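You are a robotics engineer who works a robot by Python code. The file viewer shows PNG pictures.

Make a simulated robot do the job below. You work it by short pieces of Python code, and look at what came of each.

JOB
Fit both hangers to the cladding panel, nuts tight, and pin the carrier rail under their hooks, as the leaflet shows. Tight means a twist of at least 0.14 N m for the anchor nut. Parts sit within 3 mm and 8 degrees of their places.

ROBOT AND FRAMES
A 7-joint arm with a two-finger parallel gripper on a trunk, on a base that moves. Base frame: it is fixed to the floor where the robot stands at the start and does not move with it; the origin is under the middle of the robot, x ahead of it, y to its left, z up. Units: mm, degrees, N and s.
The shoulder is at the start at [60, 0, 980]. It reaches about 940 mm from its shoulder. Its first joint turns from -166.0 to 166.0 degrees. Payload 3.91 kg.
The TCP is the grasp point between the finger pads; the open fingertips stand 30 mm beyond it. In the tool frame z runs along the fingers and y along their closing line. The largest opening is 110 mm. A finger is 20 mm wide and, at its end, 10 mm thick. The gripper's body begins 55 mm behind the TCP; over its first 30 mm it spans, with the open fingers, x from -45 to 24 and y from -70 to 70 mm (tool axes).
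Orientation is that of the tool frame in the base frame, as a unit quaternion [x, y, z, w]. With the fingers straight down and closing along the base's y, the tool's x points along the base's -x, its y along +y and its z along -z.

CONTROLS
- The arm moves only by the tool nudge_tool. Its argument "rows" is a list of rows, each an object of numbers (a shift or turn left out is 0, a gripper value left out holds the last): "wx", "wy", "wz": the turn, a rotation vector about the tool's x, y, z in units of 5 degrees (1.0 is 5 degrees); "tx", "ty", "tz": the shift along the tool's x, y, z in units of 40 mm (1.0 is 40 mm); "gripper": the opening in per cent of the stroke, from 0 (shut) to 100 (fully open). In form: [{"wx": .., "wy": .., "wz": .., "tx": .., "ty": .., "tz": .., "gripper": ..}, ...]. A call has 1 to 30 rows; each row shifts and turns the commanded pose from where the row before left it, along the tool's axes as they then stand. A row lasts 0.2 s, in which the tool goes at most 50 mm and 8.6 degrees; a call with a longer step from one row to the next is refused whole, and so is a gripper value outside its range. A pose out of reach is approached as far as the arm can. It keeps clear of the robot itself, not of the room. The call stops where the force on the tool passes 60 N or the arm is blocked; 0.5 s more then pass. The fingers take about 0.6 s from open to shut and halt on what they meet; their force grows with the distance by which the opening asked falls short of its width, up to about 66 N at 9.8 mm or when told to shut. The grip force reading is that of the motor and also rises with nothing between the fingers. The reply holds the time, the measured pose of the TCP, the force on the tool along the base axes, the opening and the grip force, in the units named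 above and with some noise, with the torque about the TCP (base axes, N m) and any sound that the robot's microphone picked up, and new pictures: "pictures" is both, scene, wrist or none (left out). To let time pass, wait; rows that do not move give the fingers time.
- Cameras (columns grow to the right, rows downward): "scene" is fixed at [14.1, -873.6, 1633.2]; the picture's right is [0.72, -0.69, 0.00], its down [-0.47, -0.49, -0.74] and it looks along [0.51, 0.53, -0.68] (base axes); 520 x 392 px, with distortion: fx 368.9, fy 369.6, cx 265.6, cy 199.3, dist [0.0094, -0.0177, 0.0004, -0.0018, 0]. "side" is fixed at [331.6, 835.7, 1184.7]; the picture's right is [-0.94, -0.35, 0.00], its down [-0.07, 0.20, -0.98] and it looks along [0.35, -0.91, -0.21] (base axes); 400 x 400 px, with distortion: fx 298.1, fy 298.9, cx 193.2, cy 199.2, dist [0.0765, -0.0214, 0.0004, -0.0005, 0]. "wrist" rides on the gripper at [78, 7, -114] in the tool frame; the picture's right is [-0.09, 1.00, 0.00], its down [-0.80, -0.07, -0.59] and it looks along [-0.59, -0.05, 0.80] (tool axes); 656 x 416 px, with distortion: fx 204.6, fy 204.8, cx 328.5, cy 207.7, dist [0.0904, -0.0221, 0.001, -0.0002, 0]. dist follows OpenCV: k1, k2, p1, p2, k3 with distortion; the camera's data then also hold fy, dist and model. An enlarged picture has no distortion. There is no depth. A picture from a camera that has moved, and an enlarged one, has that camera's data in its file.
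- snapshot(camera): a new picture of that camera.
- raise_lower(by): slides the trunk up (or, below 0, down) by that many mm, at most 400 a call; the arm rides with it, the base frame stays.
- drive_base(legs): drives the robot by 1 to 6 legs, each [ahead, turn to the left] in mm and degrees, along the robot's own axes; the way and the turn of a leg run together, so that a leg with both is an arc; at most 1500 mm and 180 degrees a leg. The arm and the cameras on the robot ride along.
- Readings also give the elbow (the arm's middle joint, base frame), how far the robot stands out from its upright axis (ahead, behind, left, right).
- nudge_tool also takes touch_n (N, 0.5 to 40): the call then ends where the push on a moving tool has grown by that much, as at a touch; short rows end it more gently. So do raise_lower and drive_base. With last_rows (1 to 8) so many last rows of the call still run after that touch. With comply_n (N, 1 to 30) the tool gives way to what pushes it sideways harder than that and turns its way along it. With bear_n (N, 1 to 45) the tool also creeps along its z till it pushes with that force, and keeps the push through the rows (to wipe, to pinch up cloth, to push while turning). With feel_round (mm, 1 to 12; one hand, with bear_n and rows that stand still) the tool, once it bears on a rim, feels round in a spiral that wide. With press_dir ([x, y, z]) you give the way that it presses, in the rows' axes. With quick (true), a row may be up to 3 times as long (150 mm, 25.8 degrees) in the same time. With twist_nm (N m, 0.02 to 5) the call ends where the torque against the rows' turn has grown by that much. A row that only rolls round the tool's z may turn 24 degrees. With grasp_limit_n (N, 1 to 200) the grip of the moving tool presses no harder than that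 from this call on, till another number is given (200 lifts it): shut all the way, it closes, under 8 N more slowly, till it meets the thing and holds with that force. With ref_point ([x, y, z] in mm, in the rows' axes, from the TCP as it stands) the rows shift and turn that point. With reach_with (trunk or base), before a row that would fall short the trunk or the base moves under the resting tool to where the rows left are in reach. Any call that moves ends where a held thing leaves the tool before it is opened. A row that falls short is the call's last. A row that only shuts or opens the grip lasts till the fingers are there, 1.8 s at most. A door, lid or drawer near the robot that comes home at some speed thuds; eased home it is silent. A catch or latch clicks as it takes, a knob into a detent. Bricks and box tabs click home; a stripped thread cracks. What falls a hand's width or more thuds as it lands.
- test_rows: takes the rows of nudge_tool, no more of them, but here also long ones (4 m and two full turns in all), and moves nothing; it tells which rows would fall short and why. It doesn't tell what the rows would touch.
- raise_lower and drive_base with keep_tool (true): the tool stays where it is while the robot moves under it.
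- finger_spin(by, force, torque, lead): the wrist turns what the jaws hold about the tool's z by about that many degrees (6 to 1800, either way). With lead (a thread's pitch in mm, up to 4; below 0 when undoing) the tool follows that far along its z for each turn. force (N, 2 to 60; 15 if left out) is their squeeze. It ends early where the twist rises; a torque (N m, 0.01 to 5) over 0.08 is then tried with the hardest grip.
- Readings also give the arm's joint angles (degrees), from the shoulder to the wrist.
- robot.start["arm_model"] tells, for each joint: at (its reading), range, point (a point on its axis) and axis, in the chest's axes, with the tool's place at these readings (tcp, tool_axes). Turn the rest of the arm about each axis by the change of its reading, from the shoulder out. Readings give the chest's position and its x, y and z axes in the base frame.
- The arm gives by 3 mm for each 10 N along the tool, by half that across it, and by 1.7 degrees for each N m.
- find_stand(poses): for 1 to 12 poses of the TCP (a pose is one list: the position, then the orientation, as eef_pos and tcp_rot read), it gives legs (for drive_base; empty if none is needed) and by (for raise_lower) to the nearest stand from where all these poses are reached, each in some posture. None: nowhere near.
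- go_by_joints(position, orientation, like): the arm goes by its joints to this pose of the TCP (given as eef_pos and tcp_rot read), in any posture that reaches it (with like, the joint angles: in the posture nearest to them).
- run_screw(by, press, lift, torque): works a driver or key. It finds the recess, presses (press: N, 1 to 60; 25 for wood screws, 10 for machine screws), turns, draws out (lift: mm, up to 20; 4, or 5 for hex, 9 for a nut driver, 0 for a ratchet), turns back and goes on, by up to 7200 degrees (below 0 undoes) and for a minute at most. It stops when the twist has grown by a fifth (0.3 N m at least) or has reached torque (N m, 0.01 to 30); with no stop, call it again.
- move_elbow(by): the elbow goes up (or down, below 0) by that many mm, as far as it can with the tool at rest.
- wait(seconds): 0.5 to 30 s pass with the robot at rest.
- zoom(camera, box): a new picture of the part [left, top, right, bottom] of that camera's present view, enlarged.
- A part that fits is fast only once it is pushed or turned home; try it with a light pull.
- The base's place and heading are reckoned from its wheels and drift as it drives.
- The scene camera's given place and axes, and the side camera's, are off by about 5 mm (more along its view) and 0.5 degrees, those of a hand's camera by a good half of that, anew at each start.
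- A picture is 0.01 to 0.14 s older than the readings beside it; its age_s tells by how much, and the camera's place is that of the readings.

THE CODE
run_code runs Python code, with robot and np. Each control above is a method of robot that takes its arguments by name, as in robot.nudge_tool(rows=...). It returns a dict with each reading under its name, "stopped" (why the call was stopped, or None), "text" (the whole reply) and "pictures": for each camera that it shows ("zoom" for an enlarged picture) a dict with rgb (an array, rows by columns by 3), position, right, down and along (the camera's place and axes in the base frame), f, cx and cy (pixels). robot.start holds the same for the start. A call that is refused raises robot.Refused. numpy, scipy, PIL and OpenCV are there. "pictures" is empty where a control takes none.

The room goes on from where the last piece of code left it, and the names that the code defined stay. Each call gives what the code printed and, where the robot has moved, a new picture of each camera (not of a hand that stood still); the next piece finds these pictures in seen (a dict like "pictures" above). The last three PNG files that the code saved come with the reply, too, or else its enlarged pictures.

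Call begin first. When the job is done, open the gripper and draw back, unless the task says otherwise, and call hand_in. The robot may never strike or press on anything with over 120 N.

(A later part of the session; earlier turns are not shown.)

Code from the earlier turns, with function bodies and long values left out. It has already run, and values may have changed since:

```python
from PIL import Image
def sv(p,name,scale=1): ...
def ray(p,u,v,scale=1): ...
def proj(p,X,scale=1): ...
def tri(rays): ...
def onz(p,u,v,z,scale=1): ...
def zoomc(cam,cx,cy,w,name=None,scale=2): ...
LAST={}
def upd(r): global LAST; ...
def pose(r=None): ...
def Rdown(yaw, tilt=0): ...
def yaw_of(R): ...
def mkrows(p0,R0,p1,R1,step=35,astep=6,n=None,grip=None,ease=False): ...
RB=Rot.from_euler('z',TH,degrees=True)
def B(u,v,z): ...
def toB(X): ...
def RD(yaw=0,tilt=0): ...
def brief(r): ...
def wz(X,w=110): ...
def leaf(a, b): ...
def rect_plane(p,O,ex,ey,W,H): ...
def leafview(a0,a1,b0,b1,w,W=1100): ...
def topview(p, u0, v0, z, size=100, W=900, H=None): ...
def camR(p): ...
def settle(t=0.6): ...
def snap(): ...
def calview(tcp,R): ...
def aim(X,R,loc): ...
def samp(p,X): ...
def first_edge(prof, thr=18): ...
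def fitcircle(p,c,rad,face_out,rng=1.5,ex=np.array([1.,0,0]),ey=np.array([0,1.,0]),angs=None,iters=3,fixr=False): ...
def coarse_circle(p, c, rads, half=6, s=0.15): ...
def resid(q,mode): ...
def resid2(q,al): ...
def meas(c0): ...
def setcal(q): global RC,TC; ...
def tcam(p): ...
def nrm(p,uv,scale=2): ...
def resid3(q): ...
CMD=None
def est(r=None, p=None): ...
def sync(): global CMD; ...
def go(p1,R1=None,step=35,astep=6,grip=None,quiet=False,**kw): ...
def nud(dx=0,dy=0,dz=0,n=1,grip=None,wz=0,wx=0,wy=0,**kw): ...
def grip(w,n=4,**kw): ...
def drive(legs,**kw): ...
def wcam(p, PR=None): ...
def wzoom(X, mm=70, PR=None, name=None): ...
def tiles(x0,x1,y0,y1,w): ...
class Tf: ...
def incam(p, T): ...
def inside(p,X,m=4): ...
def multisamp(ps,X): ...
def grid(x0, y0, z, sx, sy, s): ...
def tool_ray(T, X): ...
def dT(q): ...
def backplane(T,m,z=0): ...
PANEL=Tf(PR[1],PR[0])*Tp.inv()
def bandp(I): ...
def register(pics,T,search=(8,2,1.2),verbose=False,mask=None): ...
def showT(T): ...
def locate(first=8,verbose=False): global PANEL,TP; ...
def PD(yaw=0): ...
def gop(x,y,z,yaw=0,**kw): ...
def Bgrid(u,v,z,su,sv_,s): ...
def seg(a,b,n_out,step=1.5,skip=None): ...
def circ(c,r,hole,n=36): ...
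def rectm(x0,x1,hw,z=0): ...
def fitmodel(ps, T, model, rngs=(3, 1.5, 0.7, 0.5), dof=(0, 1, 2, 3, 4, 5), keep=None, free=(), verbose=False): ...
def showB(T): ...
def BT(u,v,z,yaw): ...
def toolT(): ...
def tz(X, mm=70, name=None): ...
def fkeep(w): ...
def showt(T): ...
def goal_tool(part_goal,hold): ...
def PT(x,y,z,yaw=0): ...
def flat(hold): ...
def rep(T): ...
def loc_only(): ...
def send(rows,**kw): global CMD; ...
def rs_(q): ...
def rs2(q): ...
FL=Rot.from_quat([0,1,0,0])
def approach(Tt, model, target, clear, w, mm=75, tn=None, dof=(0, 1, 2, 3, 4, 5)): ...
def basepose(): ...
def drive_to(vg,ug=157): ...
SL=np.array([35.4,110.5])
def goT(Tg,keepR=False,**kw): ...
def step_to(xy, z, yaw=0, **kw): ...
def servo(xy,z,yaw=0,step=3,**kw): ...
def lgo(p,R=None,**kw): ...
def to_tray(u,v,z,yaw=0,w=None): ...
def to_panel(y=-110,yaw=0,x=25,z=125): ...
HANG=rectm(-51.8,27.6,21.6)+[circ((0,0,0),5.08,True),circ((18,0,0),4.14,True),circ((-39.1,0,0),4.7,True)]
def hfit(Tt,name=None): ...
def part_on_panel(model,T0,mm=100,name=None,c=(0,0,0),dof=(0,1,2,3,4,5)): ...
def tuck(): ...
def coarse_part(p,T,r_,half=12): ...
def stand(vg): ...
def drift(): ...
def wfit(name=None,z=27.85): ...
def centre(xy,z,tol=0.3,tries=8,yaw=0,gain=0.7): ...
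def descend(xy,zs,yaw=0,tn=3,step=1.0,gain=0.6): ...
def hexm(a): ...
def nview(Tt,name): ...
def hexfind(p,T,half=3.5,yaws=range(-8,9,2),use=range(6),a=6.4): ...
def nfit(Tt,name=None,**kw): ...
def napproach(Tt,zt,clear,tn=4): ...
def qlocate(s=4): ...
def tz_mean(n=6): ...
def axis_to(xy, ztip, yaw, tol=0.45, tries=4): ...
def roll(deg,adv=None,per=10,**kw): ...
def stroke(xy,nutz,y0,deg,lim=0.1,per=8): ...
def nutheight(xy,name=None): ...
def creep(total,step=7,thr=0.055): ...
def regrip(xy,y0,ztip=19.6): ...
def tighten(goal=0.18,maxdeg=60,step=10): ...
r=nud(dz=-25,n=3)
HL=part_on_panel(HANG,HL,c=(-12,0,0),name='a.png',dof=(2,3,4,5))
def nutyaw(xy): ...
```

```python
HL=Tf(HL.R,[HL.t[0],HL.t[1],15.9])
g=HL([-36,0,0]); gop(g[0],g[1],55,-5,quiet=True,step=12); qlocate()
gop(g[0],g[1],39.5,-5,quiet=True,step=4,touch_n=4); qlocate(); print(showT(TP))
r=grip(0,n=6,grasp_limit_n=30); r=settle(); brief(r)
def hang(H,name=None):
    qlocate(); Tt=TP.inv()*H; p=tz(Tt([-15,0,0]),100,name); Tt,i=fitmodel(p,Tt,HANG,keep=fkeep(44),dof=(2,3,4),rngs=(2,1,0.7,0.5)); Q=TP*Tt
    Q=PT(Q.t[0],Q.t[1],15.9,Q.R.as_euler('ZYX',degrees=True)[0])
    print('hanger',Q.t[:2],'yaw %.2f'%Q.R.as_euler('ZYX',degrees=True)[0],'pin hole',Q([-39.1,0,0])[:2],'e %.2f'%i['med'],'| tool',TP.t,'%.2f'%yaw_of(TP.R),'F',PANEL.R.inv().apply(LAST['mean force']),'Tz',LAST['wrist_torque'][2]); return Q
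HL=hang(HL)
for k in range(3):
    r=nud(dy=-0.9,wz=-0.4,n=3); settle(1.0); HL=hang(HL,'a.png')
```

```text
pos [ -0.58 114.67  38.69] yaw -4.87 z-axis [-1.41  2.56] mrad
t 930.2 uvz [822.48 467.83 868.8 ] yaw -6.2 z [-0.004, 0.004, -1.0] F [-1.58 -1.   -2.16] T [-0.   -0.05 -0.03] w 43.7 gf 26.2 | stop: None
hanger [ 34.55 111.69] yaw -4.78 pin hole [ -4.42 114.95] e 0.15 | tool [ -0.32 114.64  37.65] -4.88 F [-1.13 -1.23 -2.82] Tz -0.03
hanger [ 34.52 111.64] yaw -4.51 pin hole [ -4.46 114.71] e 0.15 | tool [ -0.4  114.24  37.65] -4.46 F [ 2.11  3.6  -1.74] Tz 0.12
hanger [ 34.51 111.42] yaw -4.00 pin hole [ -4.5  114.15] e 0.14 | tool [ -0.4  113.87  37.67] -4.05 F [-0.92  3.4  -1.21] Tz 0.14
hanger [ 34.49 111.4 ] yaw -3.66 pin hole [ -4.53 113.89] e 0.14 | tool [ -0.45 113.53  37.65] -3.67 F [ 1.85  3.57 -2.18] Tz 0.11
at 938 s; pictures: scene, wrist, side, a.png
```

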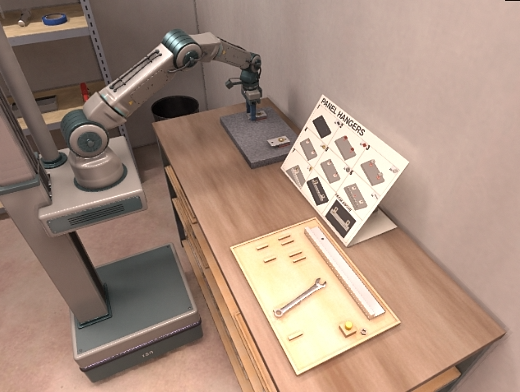

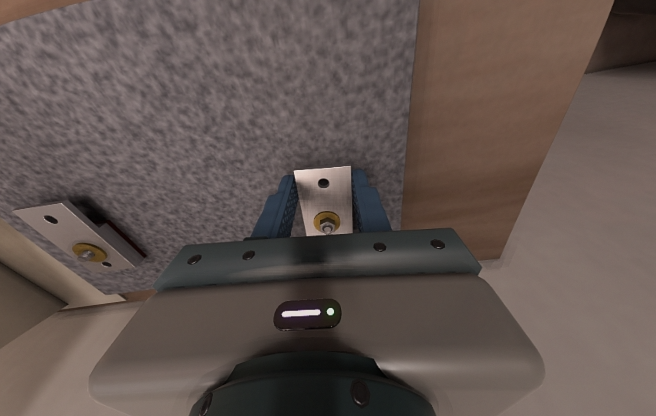

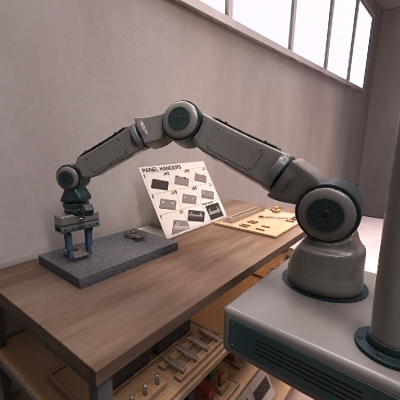

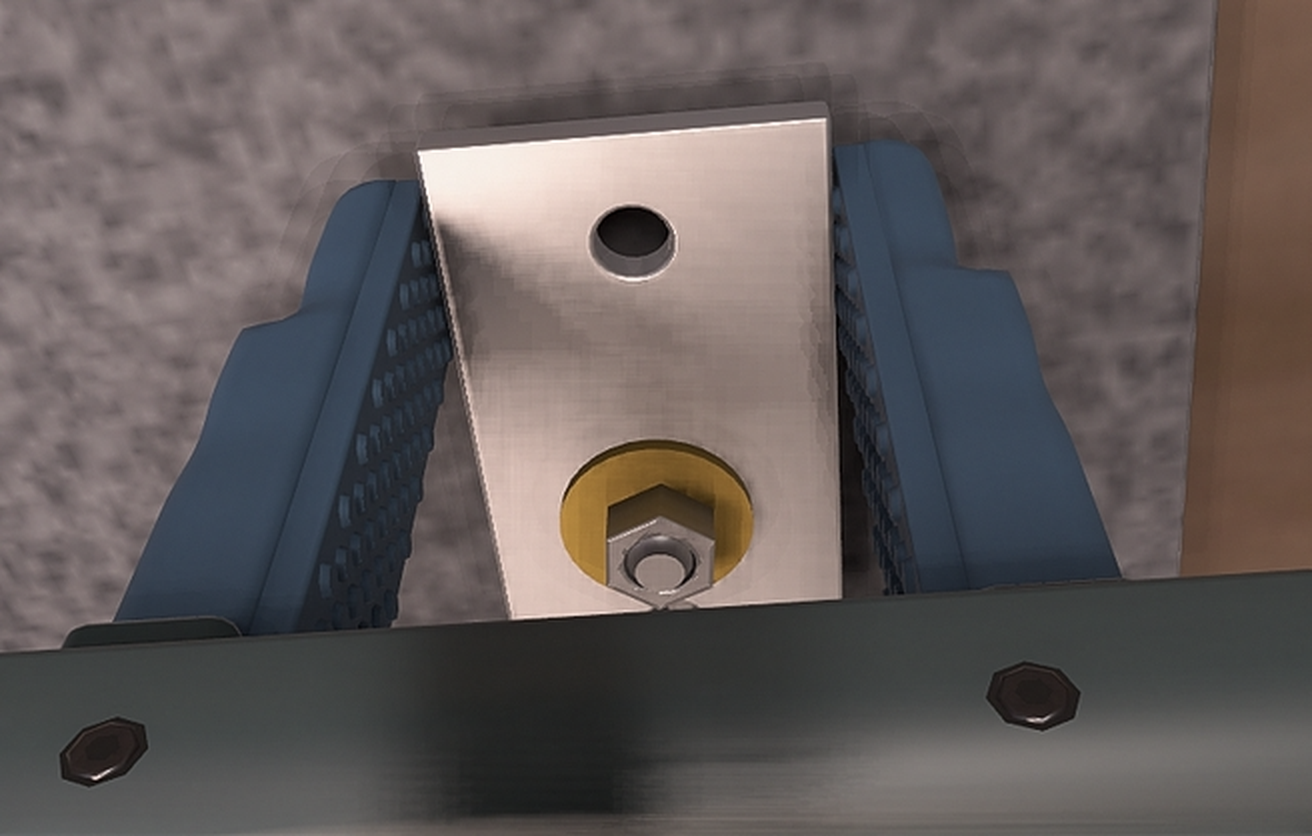

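```python
for k in range(14):
    yw=HL.R.as_euler('ZYX',degrees=True)[0]; ey=110.5-HL([-36,0,0])[1]
    if abs(yw)<0.25 and abs(ey)<0.3: break
    r=nud(dy=float(np.clip(ey*0.8,-0.6,0.6)),wz=float(np.clip(yw*0.9,-0.6,0.6)),n=3); settle(1.0); HL=hang(HL)
    if np.linalg.norm(LAST['mean force'])>20: break
r=grip(56,n=6); brief(r); r=nud(dz=-12,n=2); r=nud(dz=-35,n=3)
gop(25,111,85,0,quiet=True); locate()
HL=part_on_panel(HANG,HL,c=(-12,0,0),name='a.png',dof=(2,3,4,5)); print(HL([-39.1,0,0]))
nview(nutyaw(SL),'b.png')
```

```text
hanger [ 34.47 111.23] yaw -2.81 pin hole [ -4.59 113.15] e 0.15 | tool [ -0.49 112.81  37.67] -2.77 F [ 0.52  4.83 -1.52] Tz 0.11
hanger [ 34.4 111. ] yaw -2.38 pin hole [ -4.67 112.62] e 0.14 | tool [ -0.57 112.47  37.65] -2.42 F [ 3.27  4.39 -1.89] Tz 0.19
hanger [ 34.34 110.93] yaw -1.53 pin hole [ -4.74 111.97] e 0.14 | tool [ -0.65 111.77  37.65] -1.52 F [ 3.18  4.36 -1.43] Tz 0.14
hanger [ 34.32 110.78] yaw -1.02 pin hole [ -4.77 111.48] e 0.14 | tool [ -0.71 111.42  37.65] -1.14 F [ 3.35  4.53 -1.76] Tz 0.17
hanger [ 34.28 110.65] yaw -0.64 pin hole [ -4.81 111.09] e 0.15 | tool [ -0.76 111.    37.65] -0.64 F [ 2.54  4.78 -2.31] Tz 0.18
hanger [ 34.32 110.58] yaw 0.34 pin hole [ -4.78 110.34] e 0.14 | tool [ -0.74 110.3   37.68] 0.27 F [ 0.63  4.62 -1.71] Tz 0.14
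hanger [ 34.33 110.56] yaw 0.05 pin hole [ -4.77 110.53] e 0.15 | tool [ -0.71 110.48  37.67] -0.04 F [ 1.65  3.79 -1.5 ] Tz 0.22
t 956.4 uvz [823.01 463.69 866.1 ] yaw -1.6 z [-0.002, 0.002, -1.0] F [ 0.1   0.23 -0.35] T [0.02 0.01 0.01] w 55.9 gf 0.2 | stop: None
tool in panel: pos [ 26.21 107.67  86.12] yaw -0.50 z-axis [-1.56 -5.51] mrad n 361 e 0.013 | corr [ 1.21 -3.33  1.12]
on panel [ 35.02 110.28  15.37] [-0.11  0.   -0.  ] 256 0.088
[ -4.08 110.35  15.37]
nut [ 35.15 110.8   24.2 ] yaw -9.0
at 959 s; pictures: scene, wrist, side, a.png, b.png
```

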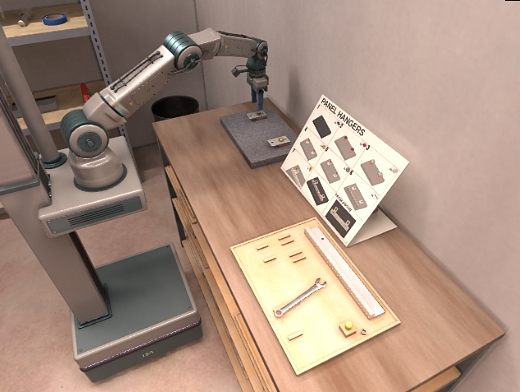

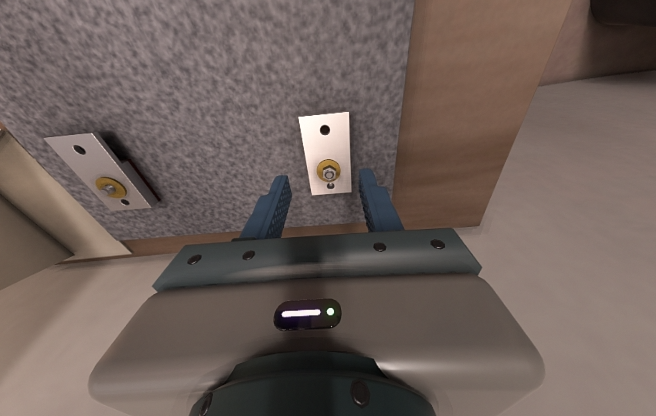

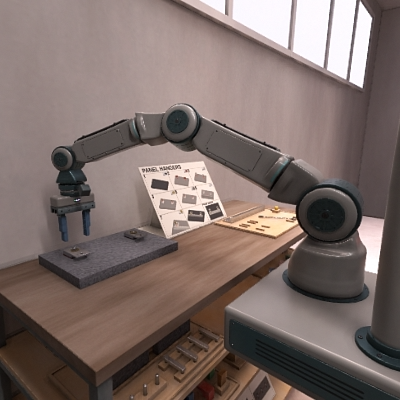

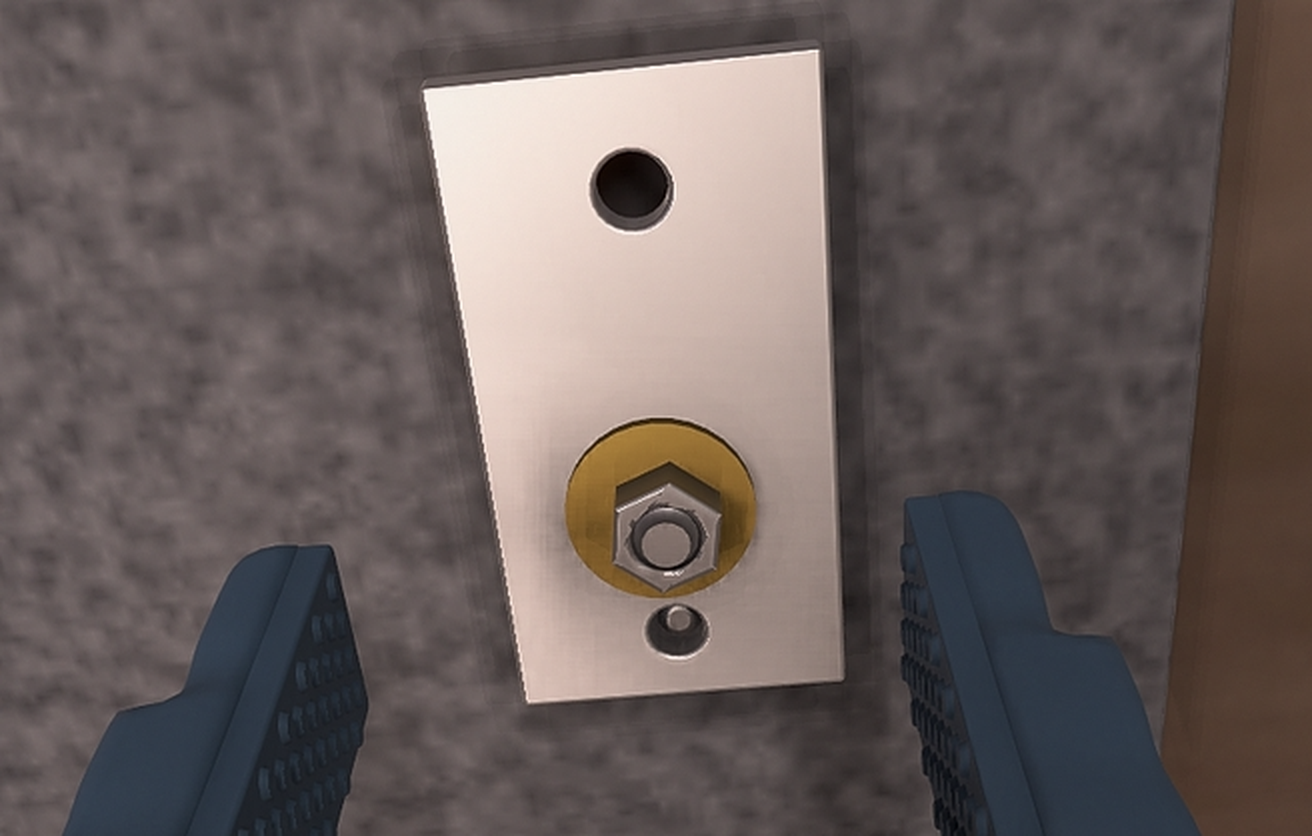

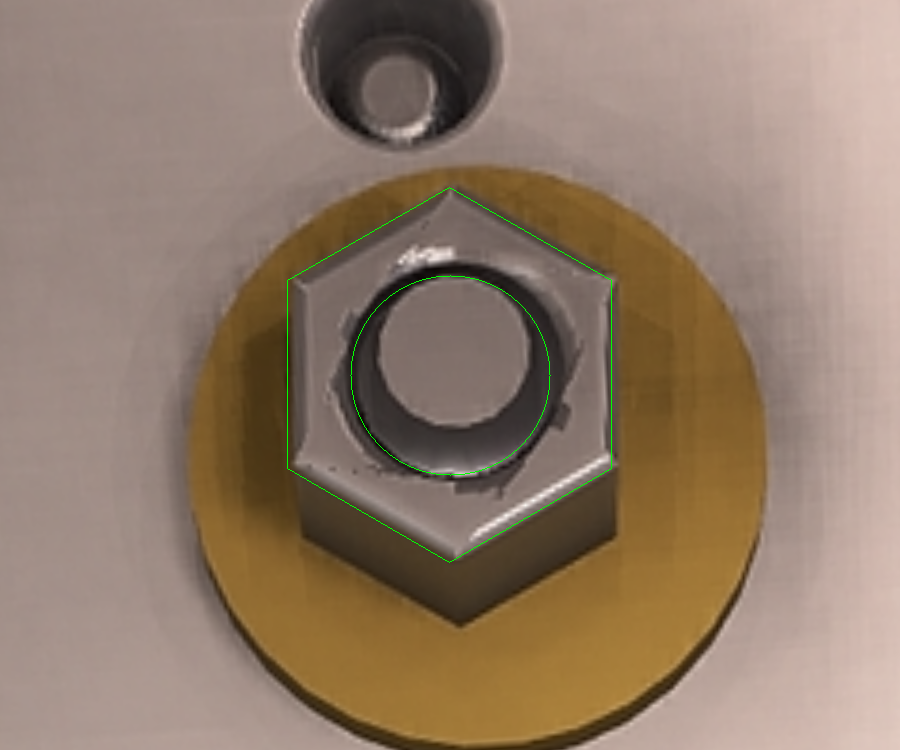

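```python
gop(35.4,110.5,66,-9.3,quiet=True,grip=24/1.1); qlocate(); print(axis_to(SL,33,-9.3))
gop(35.4,110.5,49.8,-9.3,quiet=True,step=3,touch_n=4); qlocate(); tip=axis_to(SL,19.6,-9.3)
r=grip(0,n=6,grasp_limit_n=25); r=grip(0,n=3,grasp_limit_n=60); qlocate(); print(tip,r['grip_width'],yaw_of(TP.R))
tighten(0.3,10,2)
r=grip(26,n=5,grasp_limit_n=25); r=nud(dz=-25,n=3); qlocate()
gop(25,111,85,0,quiet=True,grip=56/1.1); qlocate()
HL=part_on_panel(HANG,HL,c=(-12,0,0),dof=(2,3,4,5)); print(HL([-39.1,0,0]))
nview(nutyaw(SL),'b.png')
```

```text
[ 35.02 110.63  32.8 ]
[ 35.14 110.55  19.97] 11.8 -9.193918579447129
cmd 2.0 yaw -10.95 first 0.32 held 0.140 [0.18, 0.22, 0.13, 0.14, 0.12, 0.09] 11.8 None []
cmd 4.0 yaw -12.81 first 0.50 held 0.330 [0.4, 0.42, 0.37, 0.33, 0.26, 0.27] 11.9 None []
on panel [ 35.01 110.29  15.52] [-0.27  0.   -0.  ] 255 0.104
[ -4.09 110.48  15.52]
nut [ 35.15 110.8   24.2 ] yaw -9.0
at 980 s; pictures: scene, wrist, side, b.png
```

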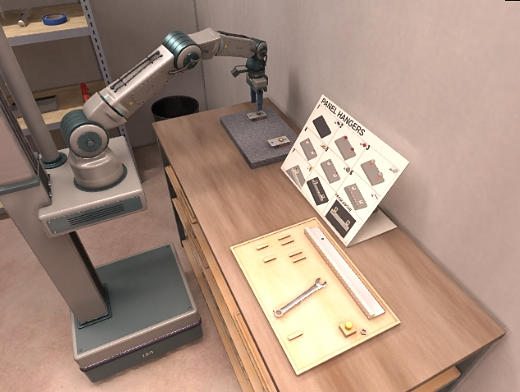

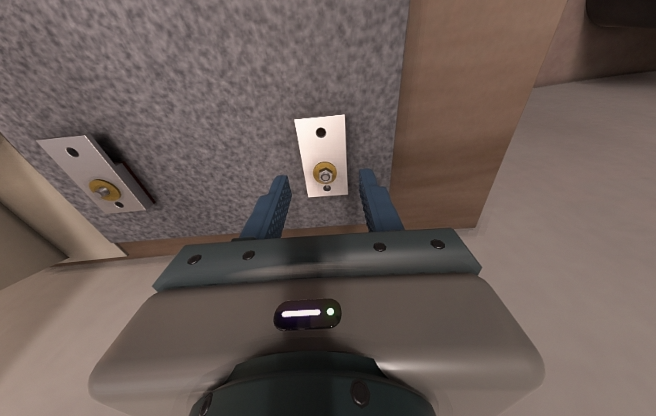

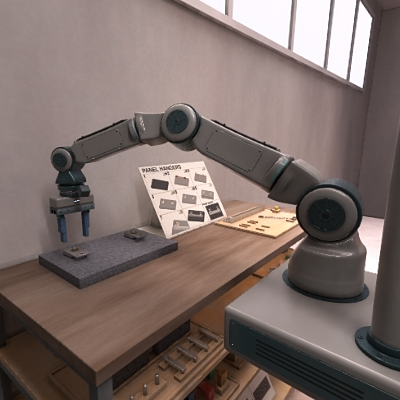

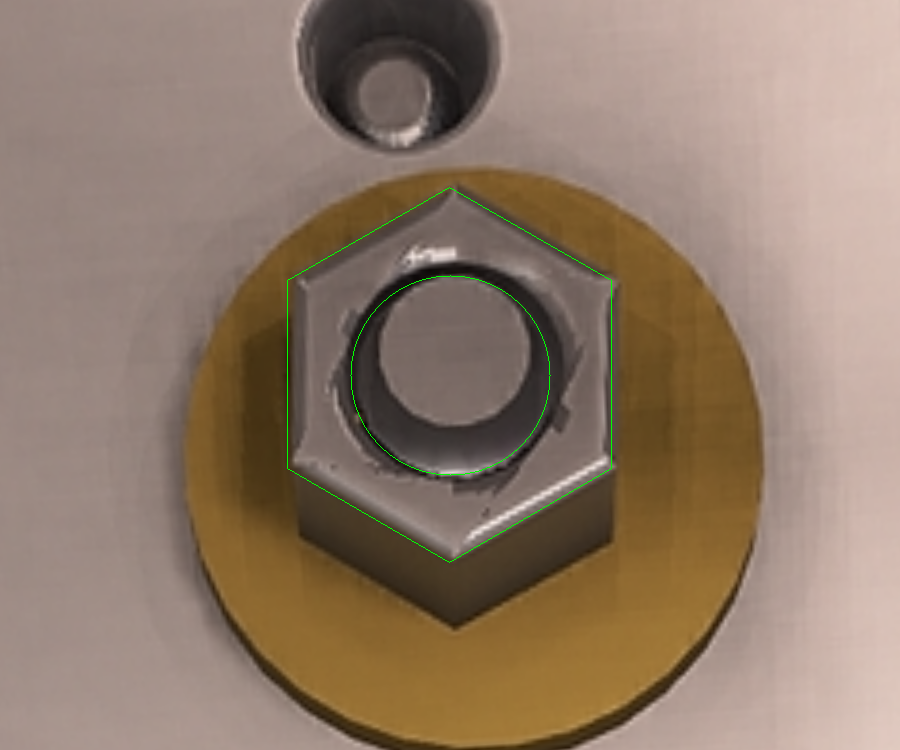

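```python
sync(); qlocate(); print('drift',drift())
stand(-8)
lgo(B(640,220,985),RD(0)); lgo(PANEL([0,-100,120]),PANEL.R*PD(0)); locate(16); print('drift',drift(),basepose())
d=drift(); print('panel yaw',(RB.inv()*PANEL.R).as_euler('ZYX',degrees=True))
to_tray(665+d[0],-510+d[1],915,0,20); settle(); PR=CMD
p=wzoom(B(672+d[0],-530+d[1],816),110,PR); NU=np.array([672+d[0],-530+d[1]])
Image.fromarray(multisamp([p],Bgrid(NU[0],NU[1],815.5,100,120,0.1))[0].astype(np.uint8)).save('c.png'); print(NU,LAST['joint angles'])
```

```text
drift [-17.85  14.13   0.28]
base [ 43.26 258.68] -91.5 None
base [34.06  0.58] 1.2 None
base [130.35   7.  ] -0.2 None
stand (array([131.14,   2.73]), np.float64(-0.045820199588671784))
tool in panel: pos [  5.1  -93.97 119.4 ] yaw -0.32 z-axis [2.98 1.27] mrad n 527 e 0.013 | corr [ 6.3   5.72 -0.3 ]
drift [-24.3    8.67   0.7 ] (array([131.52,   2.86]), np.float64(-0.033136984086546306))
panel yaw [-1.35  0.23 -0.01]
t 1008.8 uvz [ 639.87 -499.78  914.3 ] yaw 0.5 z [0.001, -0.004, -1.0] F [-0.57  0.13  0.6 ] T [ 0.01 -0.01  0.02] w 19.4 gf 0.1 | stop: None
[ 647.7  -521.33] [52.1, 55.9, 8.6, 57.7, -7.9, 66.5, -44.6]
at 1009 s; pictures: scene, wrist, side, c.png
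```

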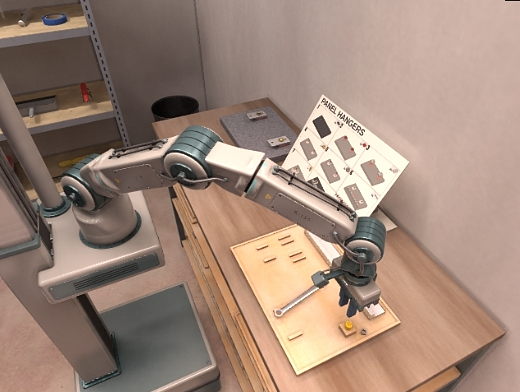

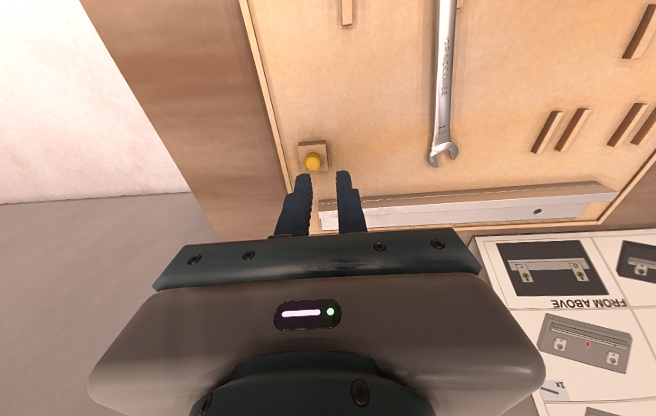

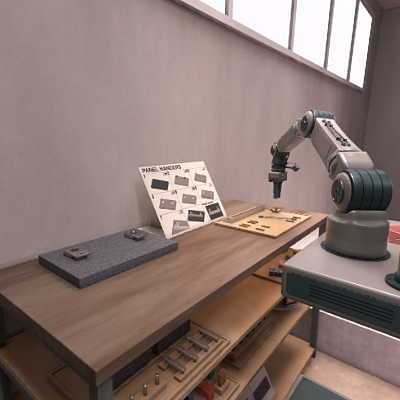

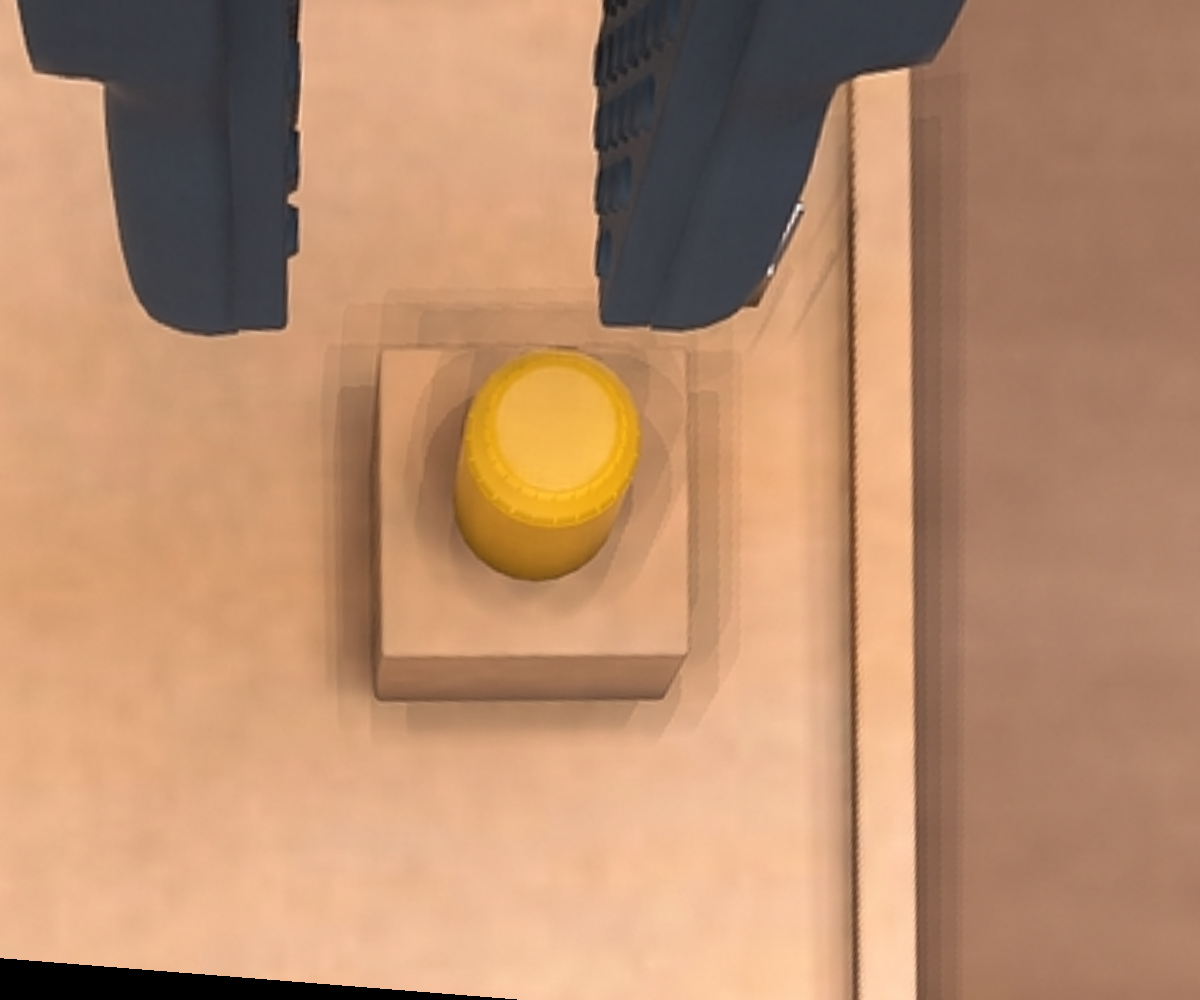

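```python
V=[p]
lgo(B(668,-470,915),RD(90),astep=8,grip=60); settle(); PR=est()
p=wzoom(B(665,-528,816),90,PR); V.append(p)
Image.fromarray(multisamp([p],Bgrid(665,-528,815.5,80,100,0.1))[0].astype(np.uint8)).save('a.png'); print(toB(p['position']))
lgo(B(655,-520,915),RD(90),astep=8); settle(); PR=est()
p=wzoom(B(665,-528,816),90,PR,'c.png'); V.append(p)
Image.fromarray(multisamp([p],Bgrid(665,-528,815.5,80,100,0.1))[0].astype(np.uint8)).save('b.png'); print(toB(p['position']),toB(V[0]['position']))
```

```text
[ 656.72 -553.53 1034.97]
[ 643.38 -603.54 1033.23] [ 557.21 -489.09 1034.32]
at 1014 s; pictures: scene, wrist, side, a.png, c.png, b.png
```

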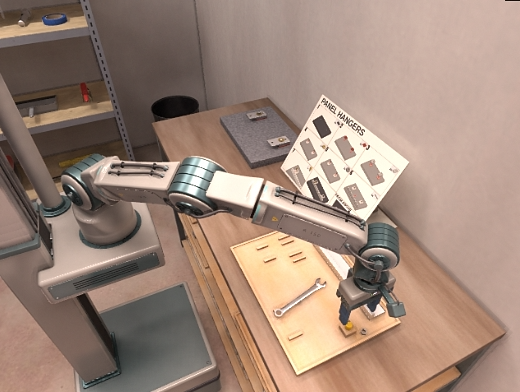

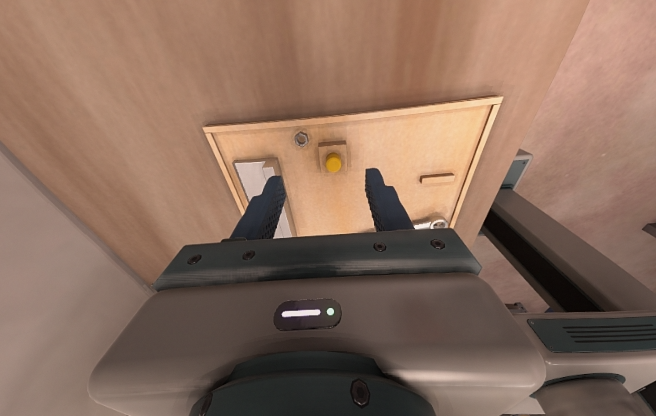

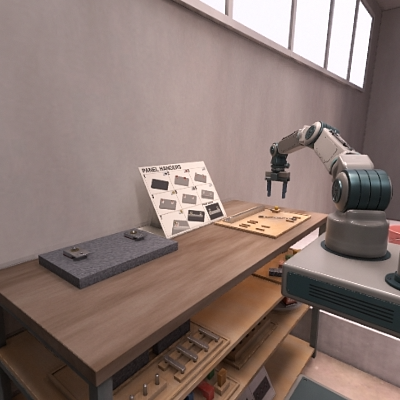

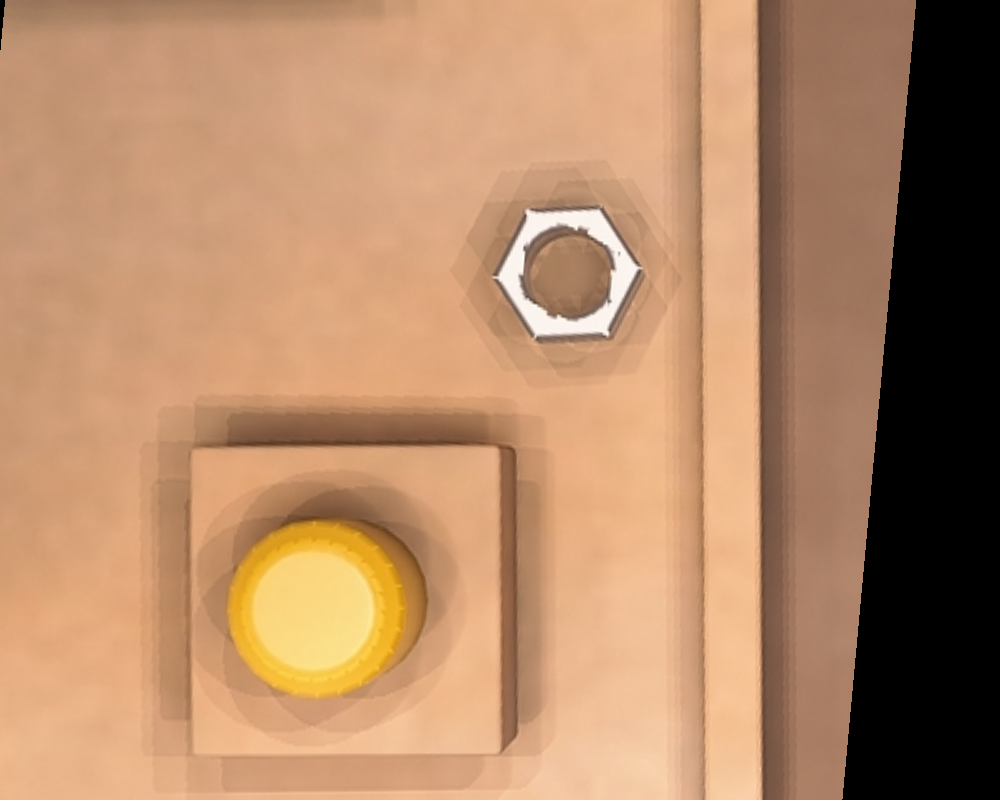

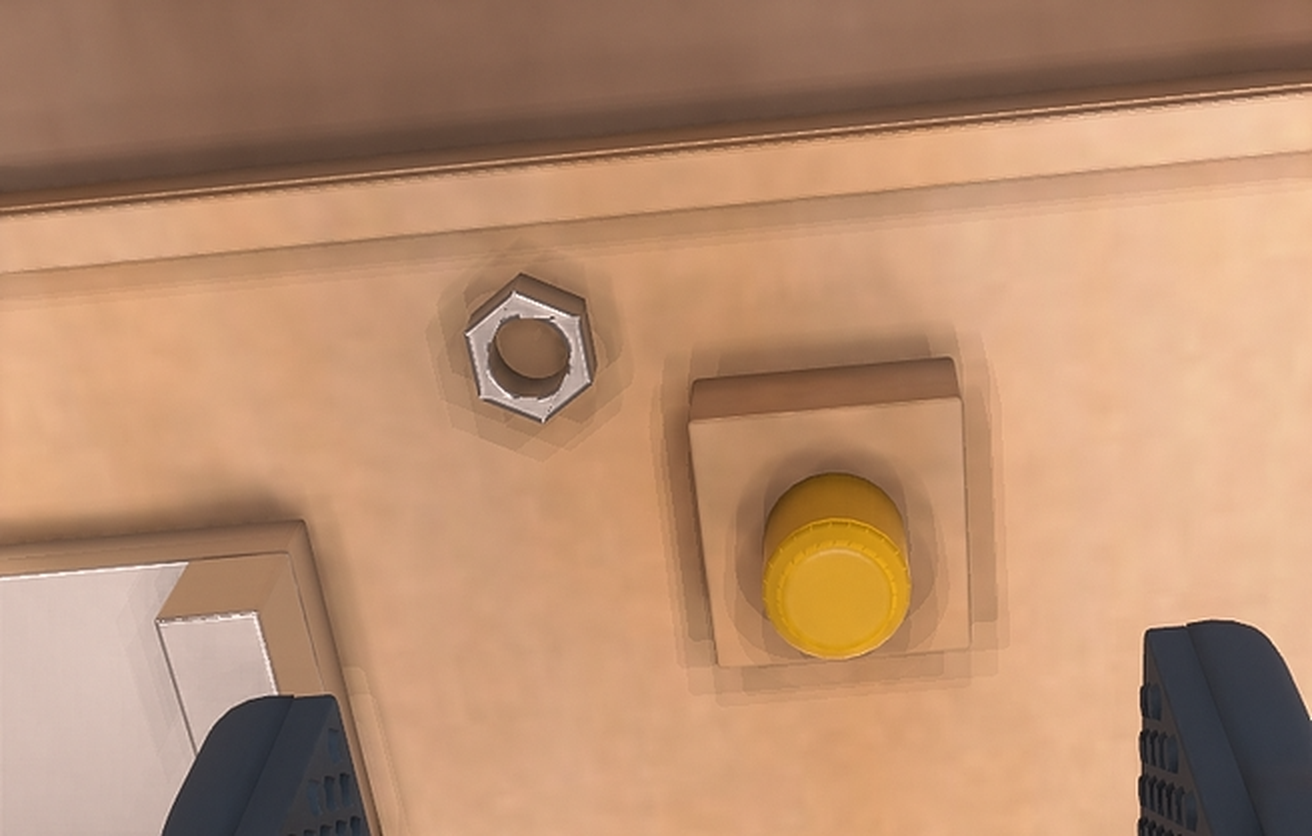

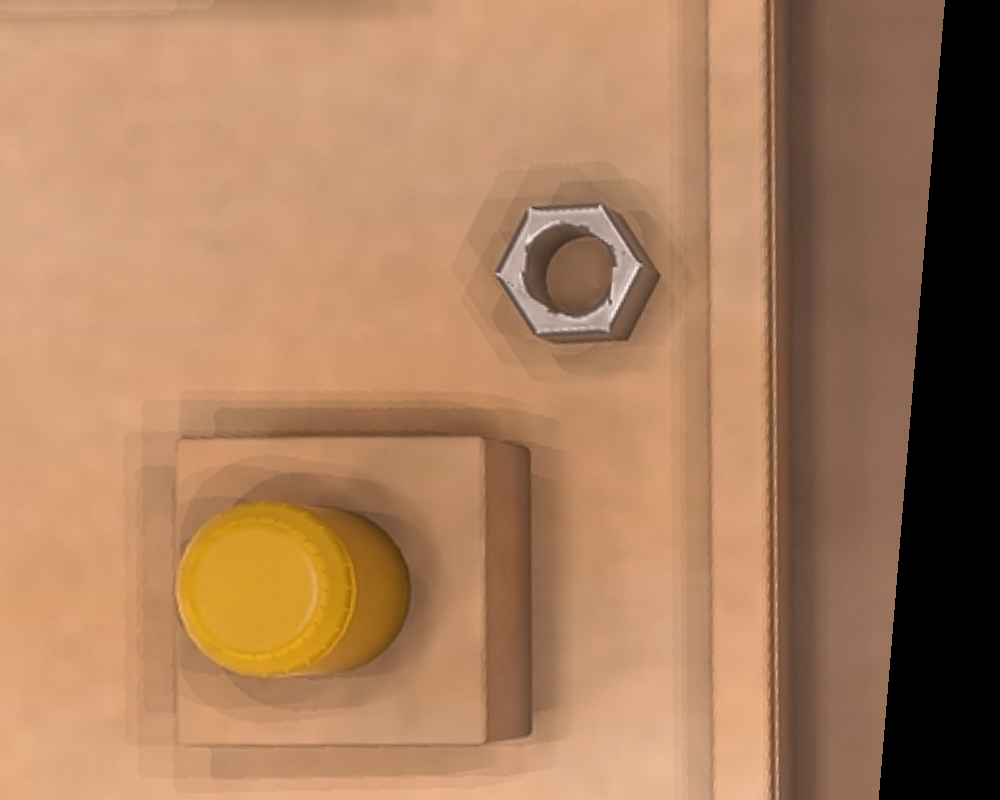

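```python
stand(-75)
lgo(B(600,-300,985),RD(45),grip=20/1.1); lgo(B(668,-505,915),RD(93),astep=8); settle(); PR=CMD
p=wzoom(B(668,-528,816),100,PR)
Image.fromarray(multisamp([p],Bgrid(665,-528,815.5,80,100,0.1))[0].astype(np.uint8)).save('a.png'); print(basepose(),LAST['joint angles'],LAST['grip_width'])
```

```text
base [39.53  3.45] -91.1 None
base [ 38.45 -64.88] 1.7 None
base [122.4  -64.46] -0.2 None
stand (array([124.65, -63.61]), np.float64(-0.0929258125072856))
(array([125.28, -63.92]), np.float64(-0.03857238600300761)) [55.5, 55.2, 26.2, 64.2, -23.5, 65.5, -122.5] 19.7
at 1037 s; pictures: scene, wrist, side, a.png
```

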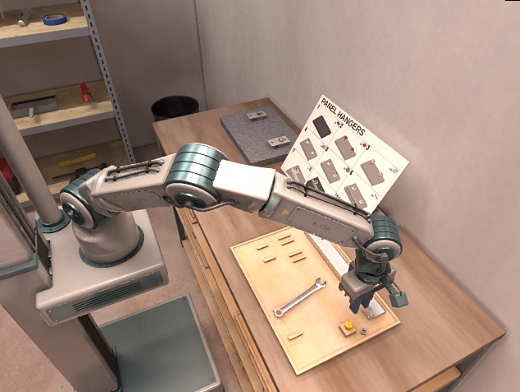

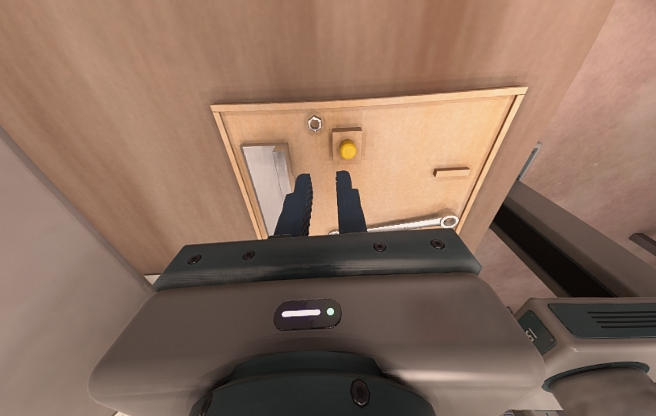

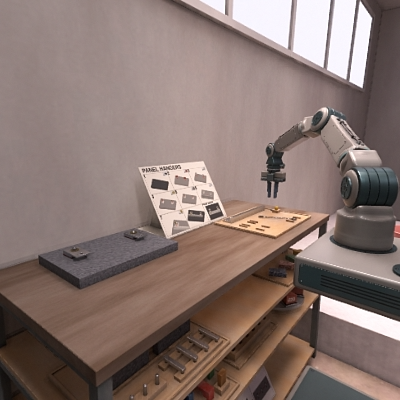

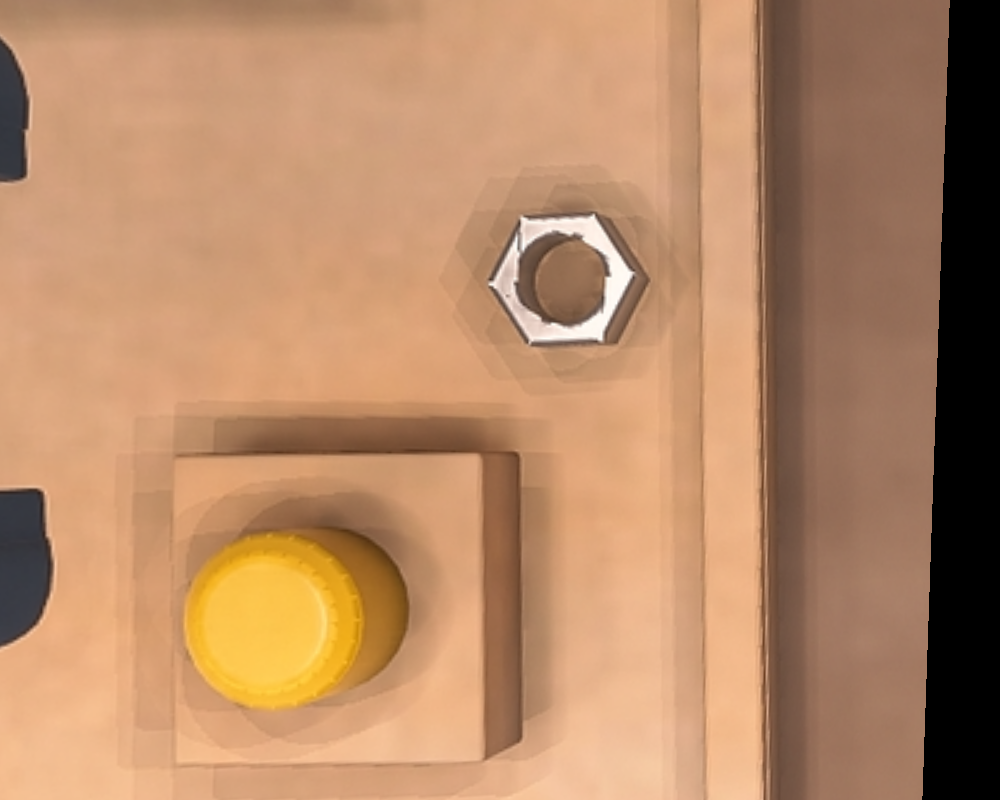

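```python
def napproach(Tt,zt,clear,tn=3,xt=0):
    for c in clear:
        W=toolT()*Tt; yw=yaw_of(W.R*FL.inv()); Rg=Rdown(yw)
        if (CMD[1].inv()*Rg).magnitude()<0.015: Rg=CMD[1]
        r=go(W.t-Rg.apply([xt,0,zt+c]),Rg,step=8 if c>10 else 1.5,quiet=True,touch_n=tn); settle(0.5)
        Tt=toolT().inv()*W; Tt=nfit(Tf(FL,Tt.t))
        if r['stopped']: break
    return Tt
Tt=toolT().inv()*BT(677.1,-534.2,815.5,93.7)
Tt=napproach(Tt,27.5,(38,22,12,5,2),xt=-6.2)
r=nud(dx=(Tt.t[0]+6.2)*0.6,dy=Tt.t[1]*0.6,dz=4.5,n=9,touch_n=3); r=settle(); brief(r)
Tt=nfit(Tf(FL,[-6.2,0,27.5])); tz([0,0,28],45,'a.png')
```

```text
nut xyz [-4.75  0.75 65.5 ] ypr [0. 0. 0.]
nut xyz [-6.3  0.5 49.5] ypr [0. 0. 0.]
nut xyz [-6.8   0.55 39.5 ] ypr [0. 0. 0.]
nut xyz [-5.65 -0.15 32.5 ] ypr [0. 0. 0.]
nut xyz [-6.15  0.05 29.5 ] ypr [0. 0. 0.]
t 1049.0 uvz [ 677.5  -540.06  843.1 ] yaw 92.9 z [0.0, 0.0, -1.0] F [0.02 0.44 0.95] T [-0.01  0.03  0.01] w 19.4 gf 0.1 | stop: None
nut xyz [-7.   -0.25 27.5 ] ypr [0. 0. 0.]
at 1049 s; pictures: scene, wrist, side, a.png
```

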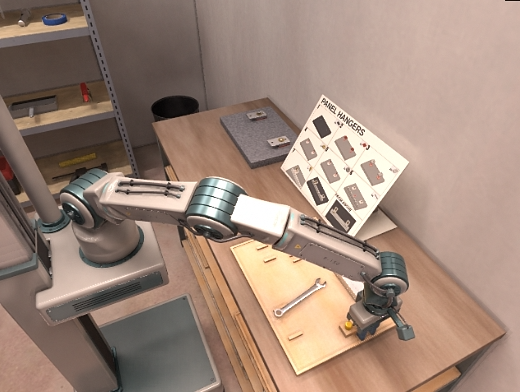

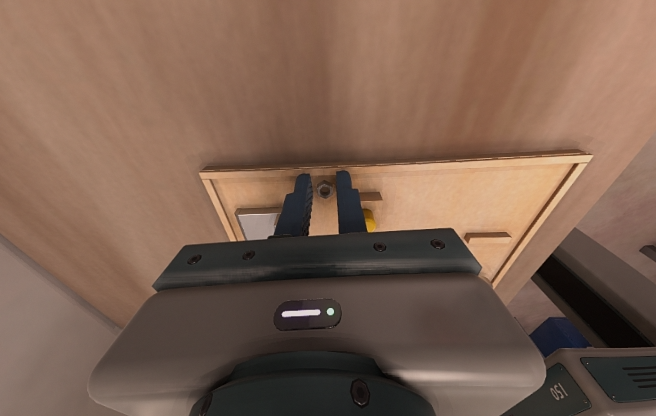

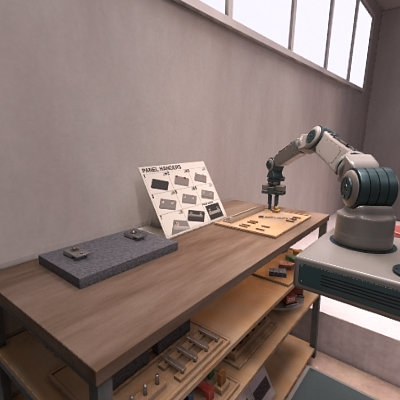

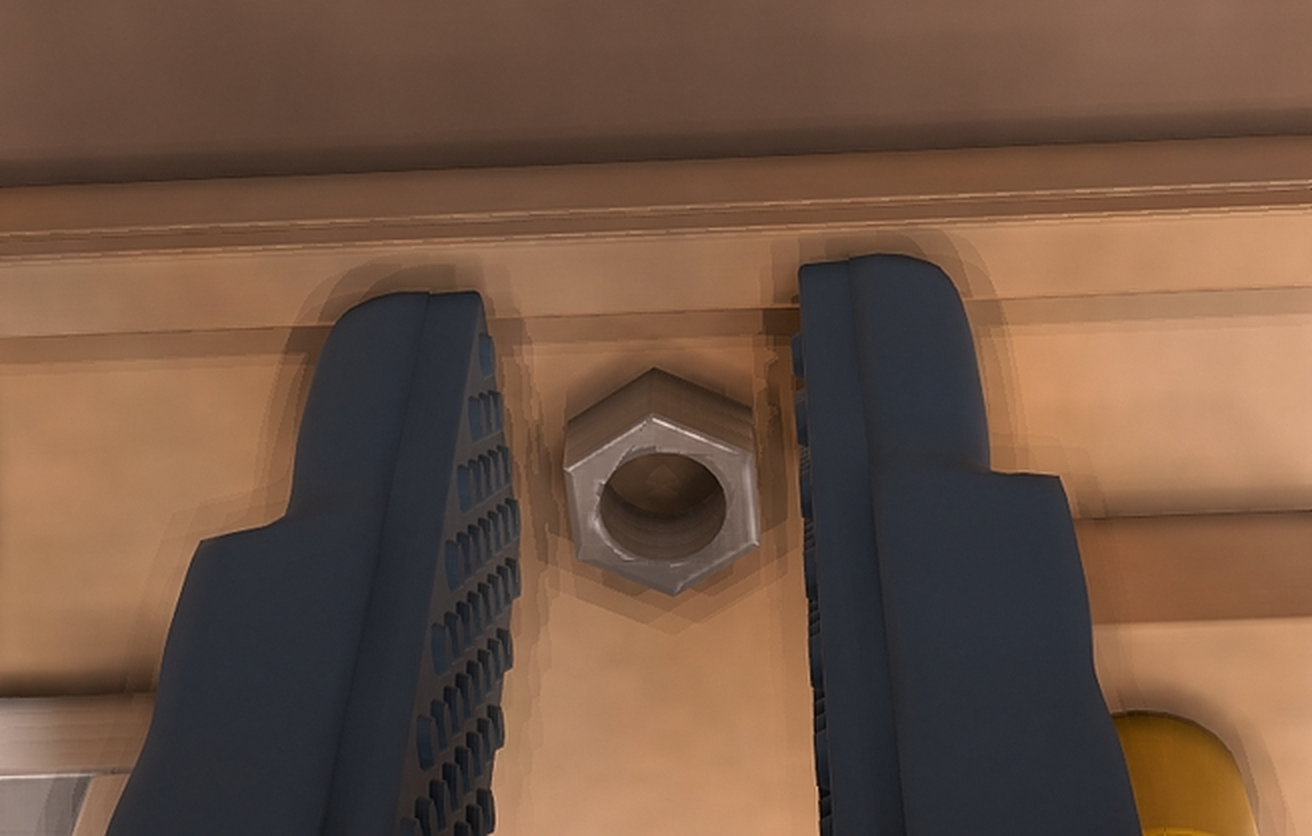

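```python
r=grip(0,n=8,grasp_limit_n=15); r=settle(); brief(r)
r=nud(dz=-3.5,n=4); r=settle(1.5); brief(r)
Tt=nfit(Tf(FL,[-7,0,27.5]),use=(0,2,3,5)); tz([0,0,28],45,'a.png')
```

```text
t 1051.7 uvz [ 677.25 -540.25  843.1 ] yaw 92.9 z [0.0, 0.0, -1.0] F [ 0.1  -0.16  0.3 ] T [-0.05  0.   -0.02] w 12.4 gf 12.3 | stop: None
t 1054.1 uvz [ 677.69 -541.57  846.1 ] yaw 92.9 z [0.0, 0.0, -1.0] F [-0.03  0.26 -0.05] T [ 0.03  0.01 -0.02] w 12.4 gf 12.3 | stop: None
nut xyz [-3.65  0.2  27.5 ] ypr [2. 0. 0.]
at 1054 s; pictures: scene, wrist, side, a.png
```

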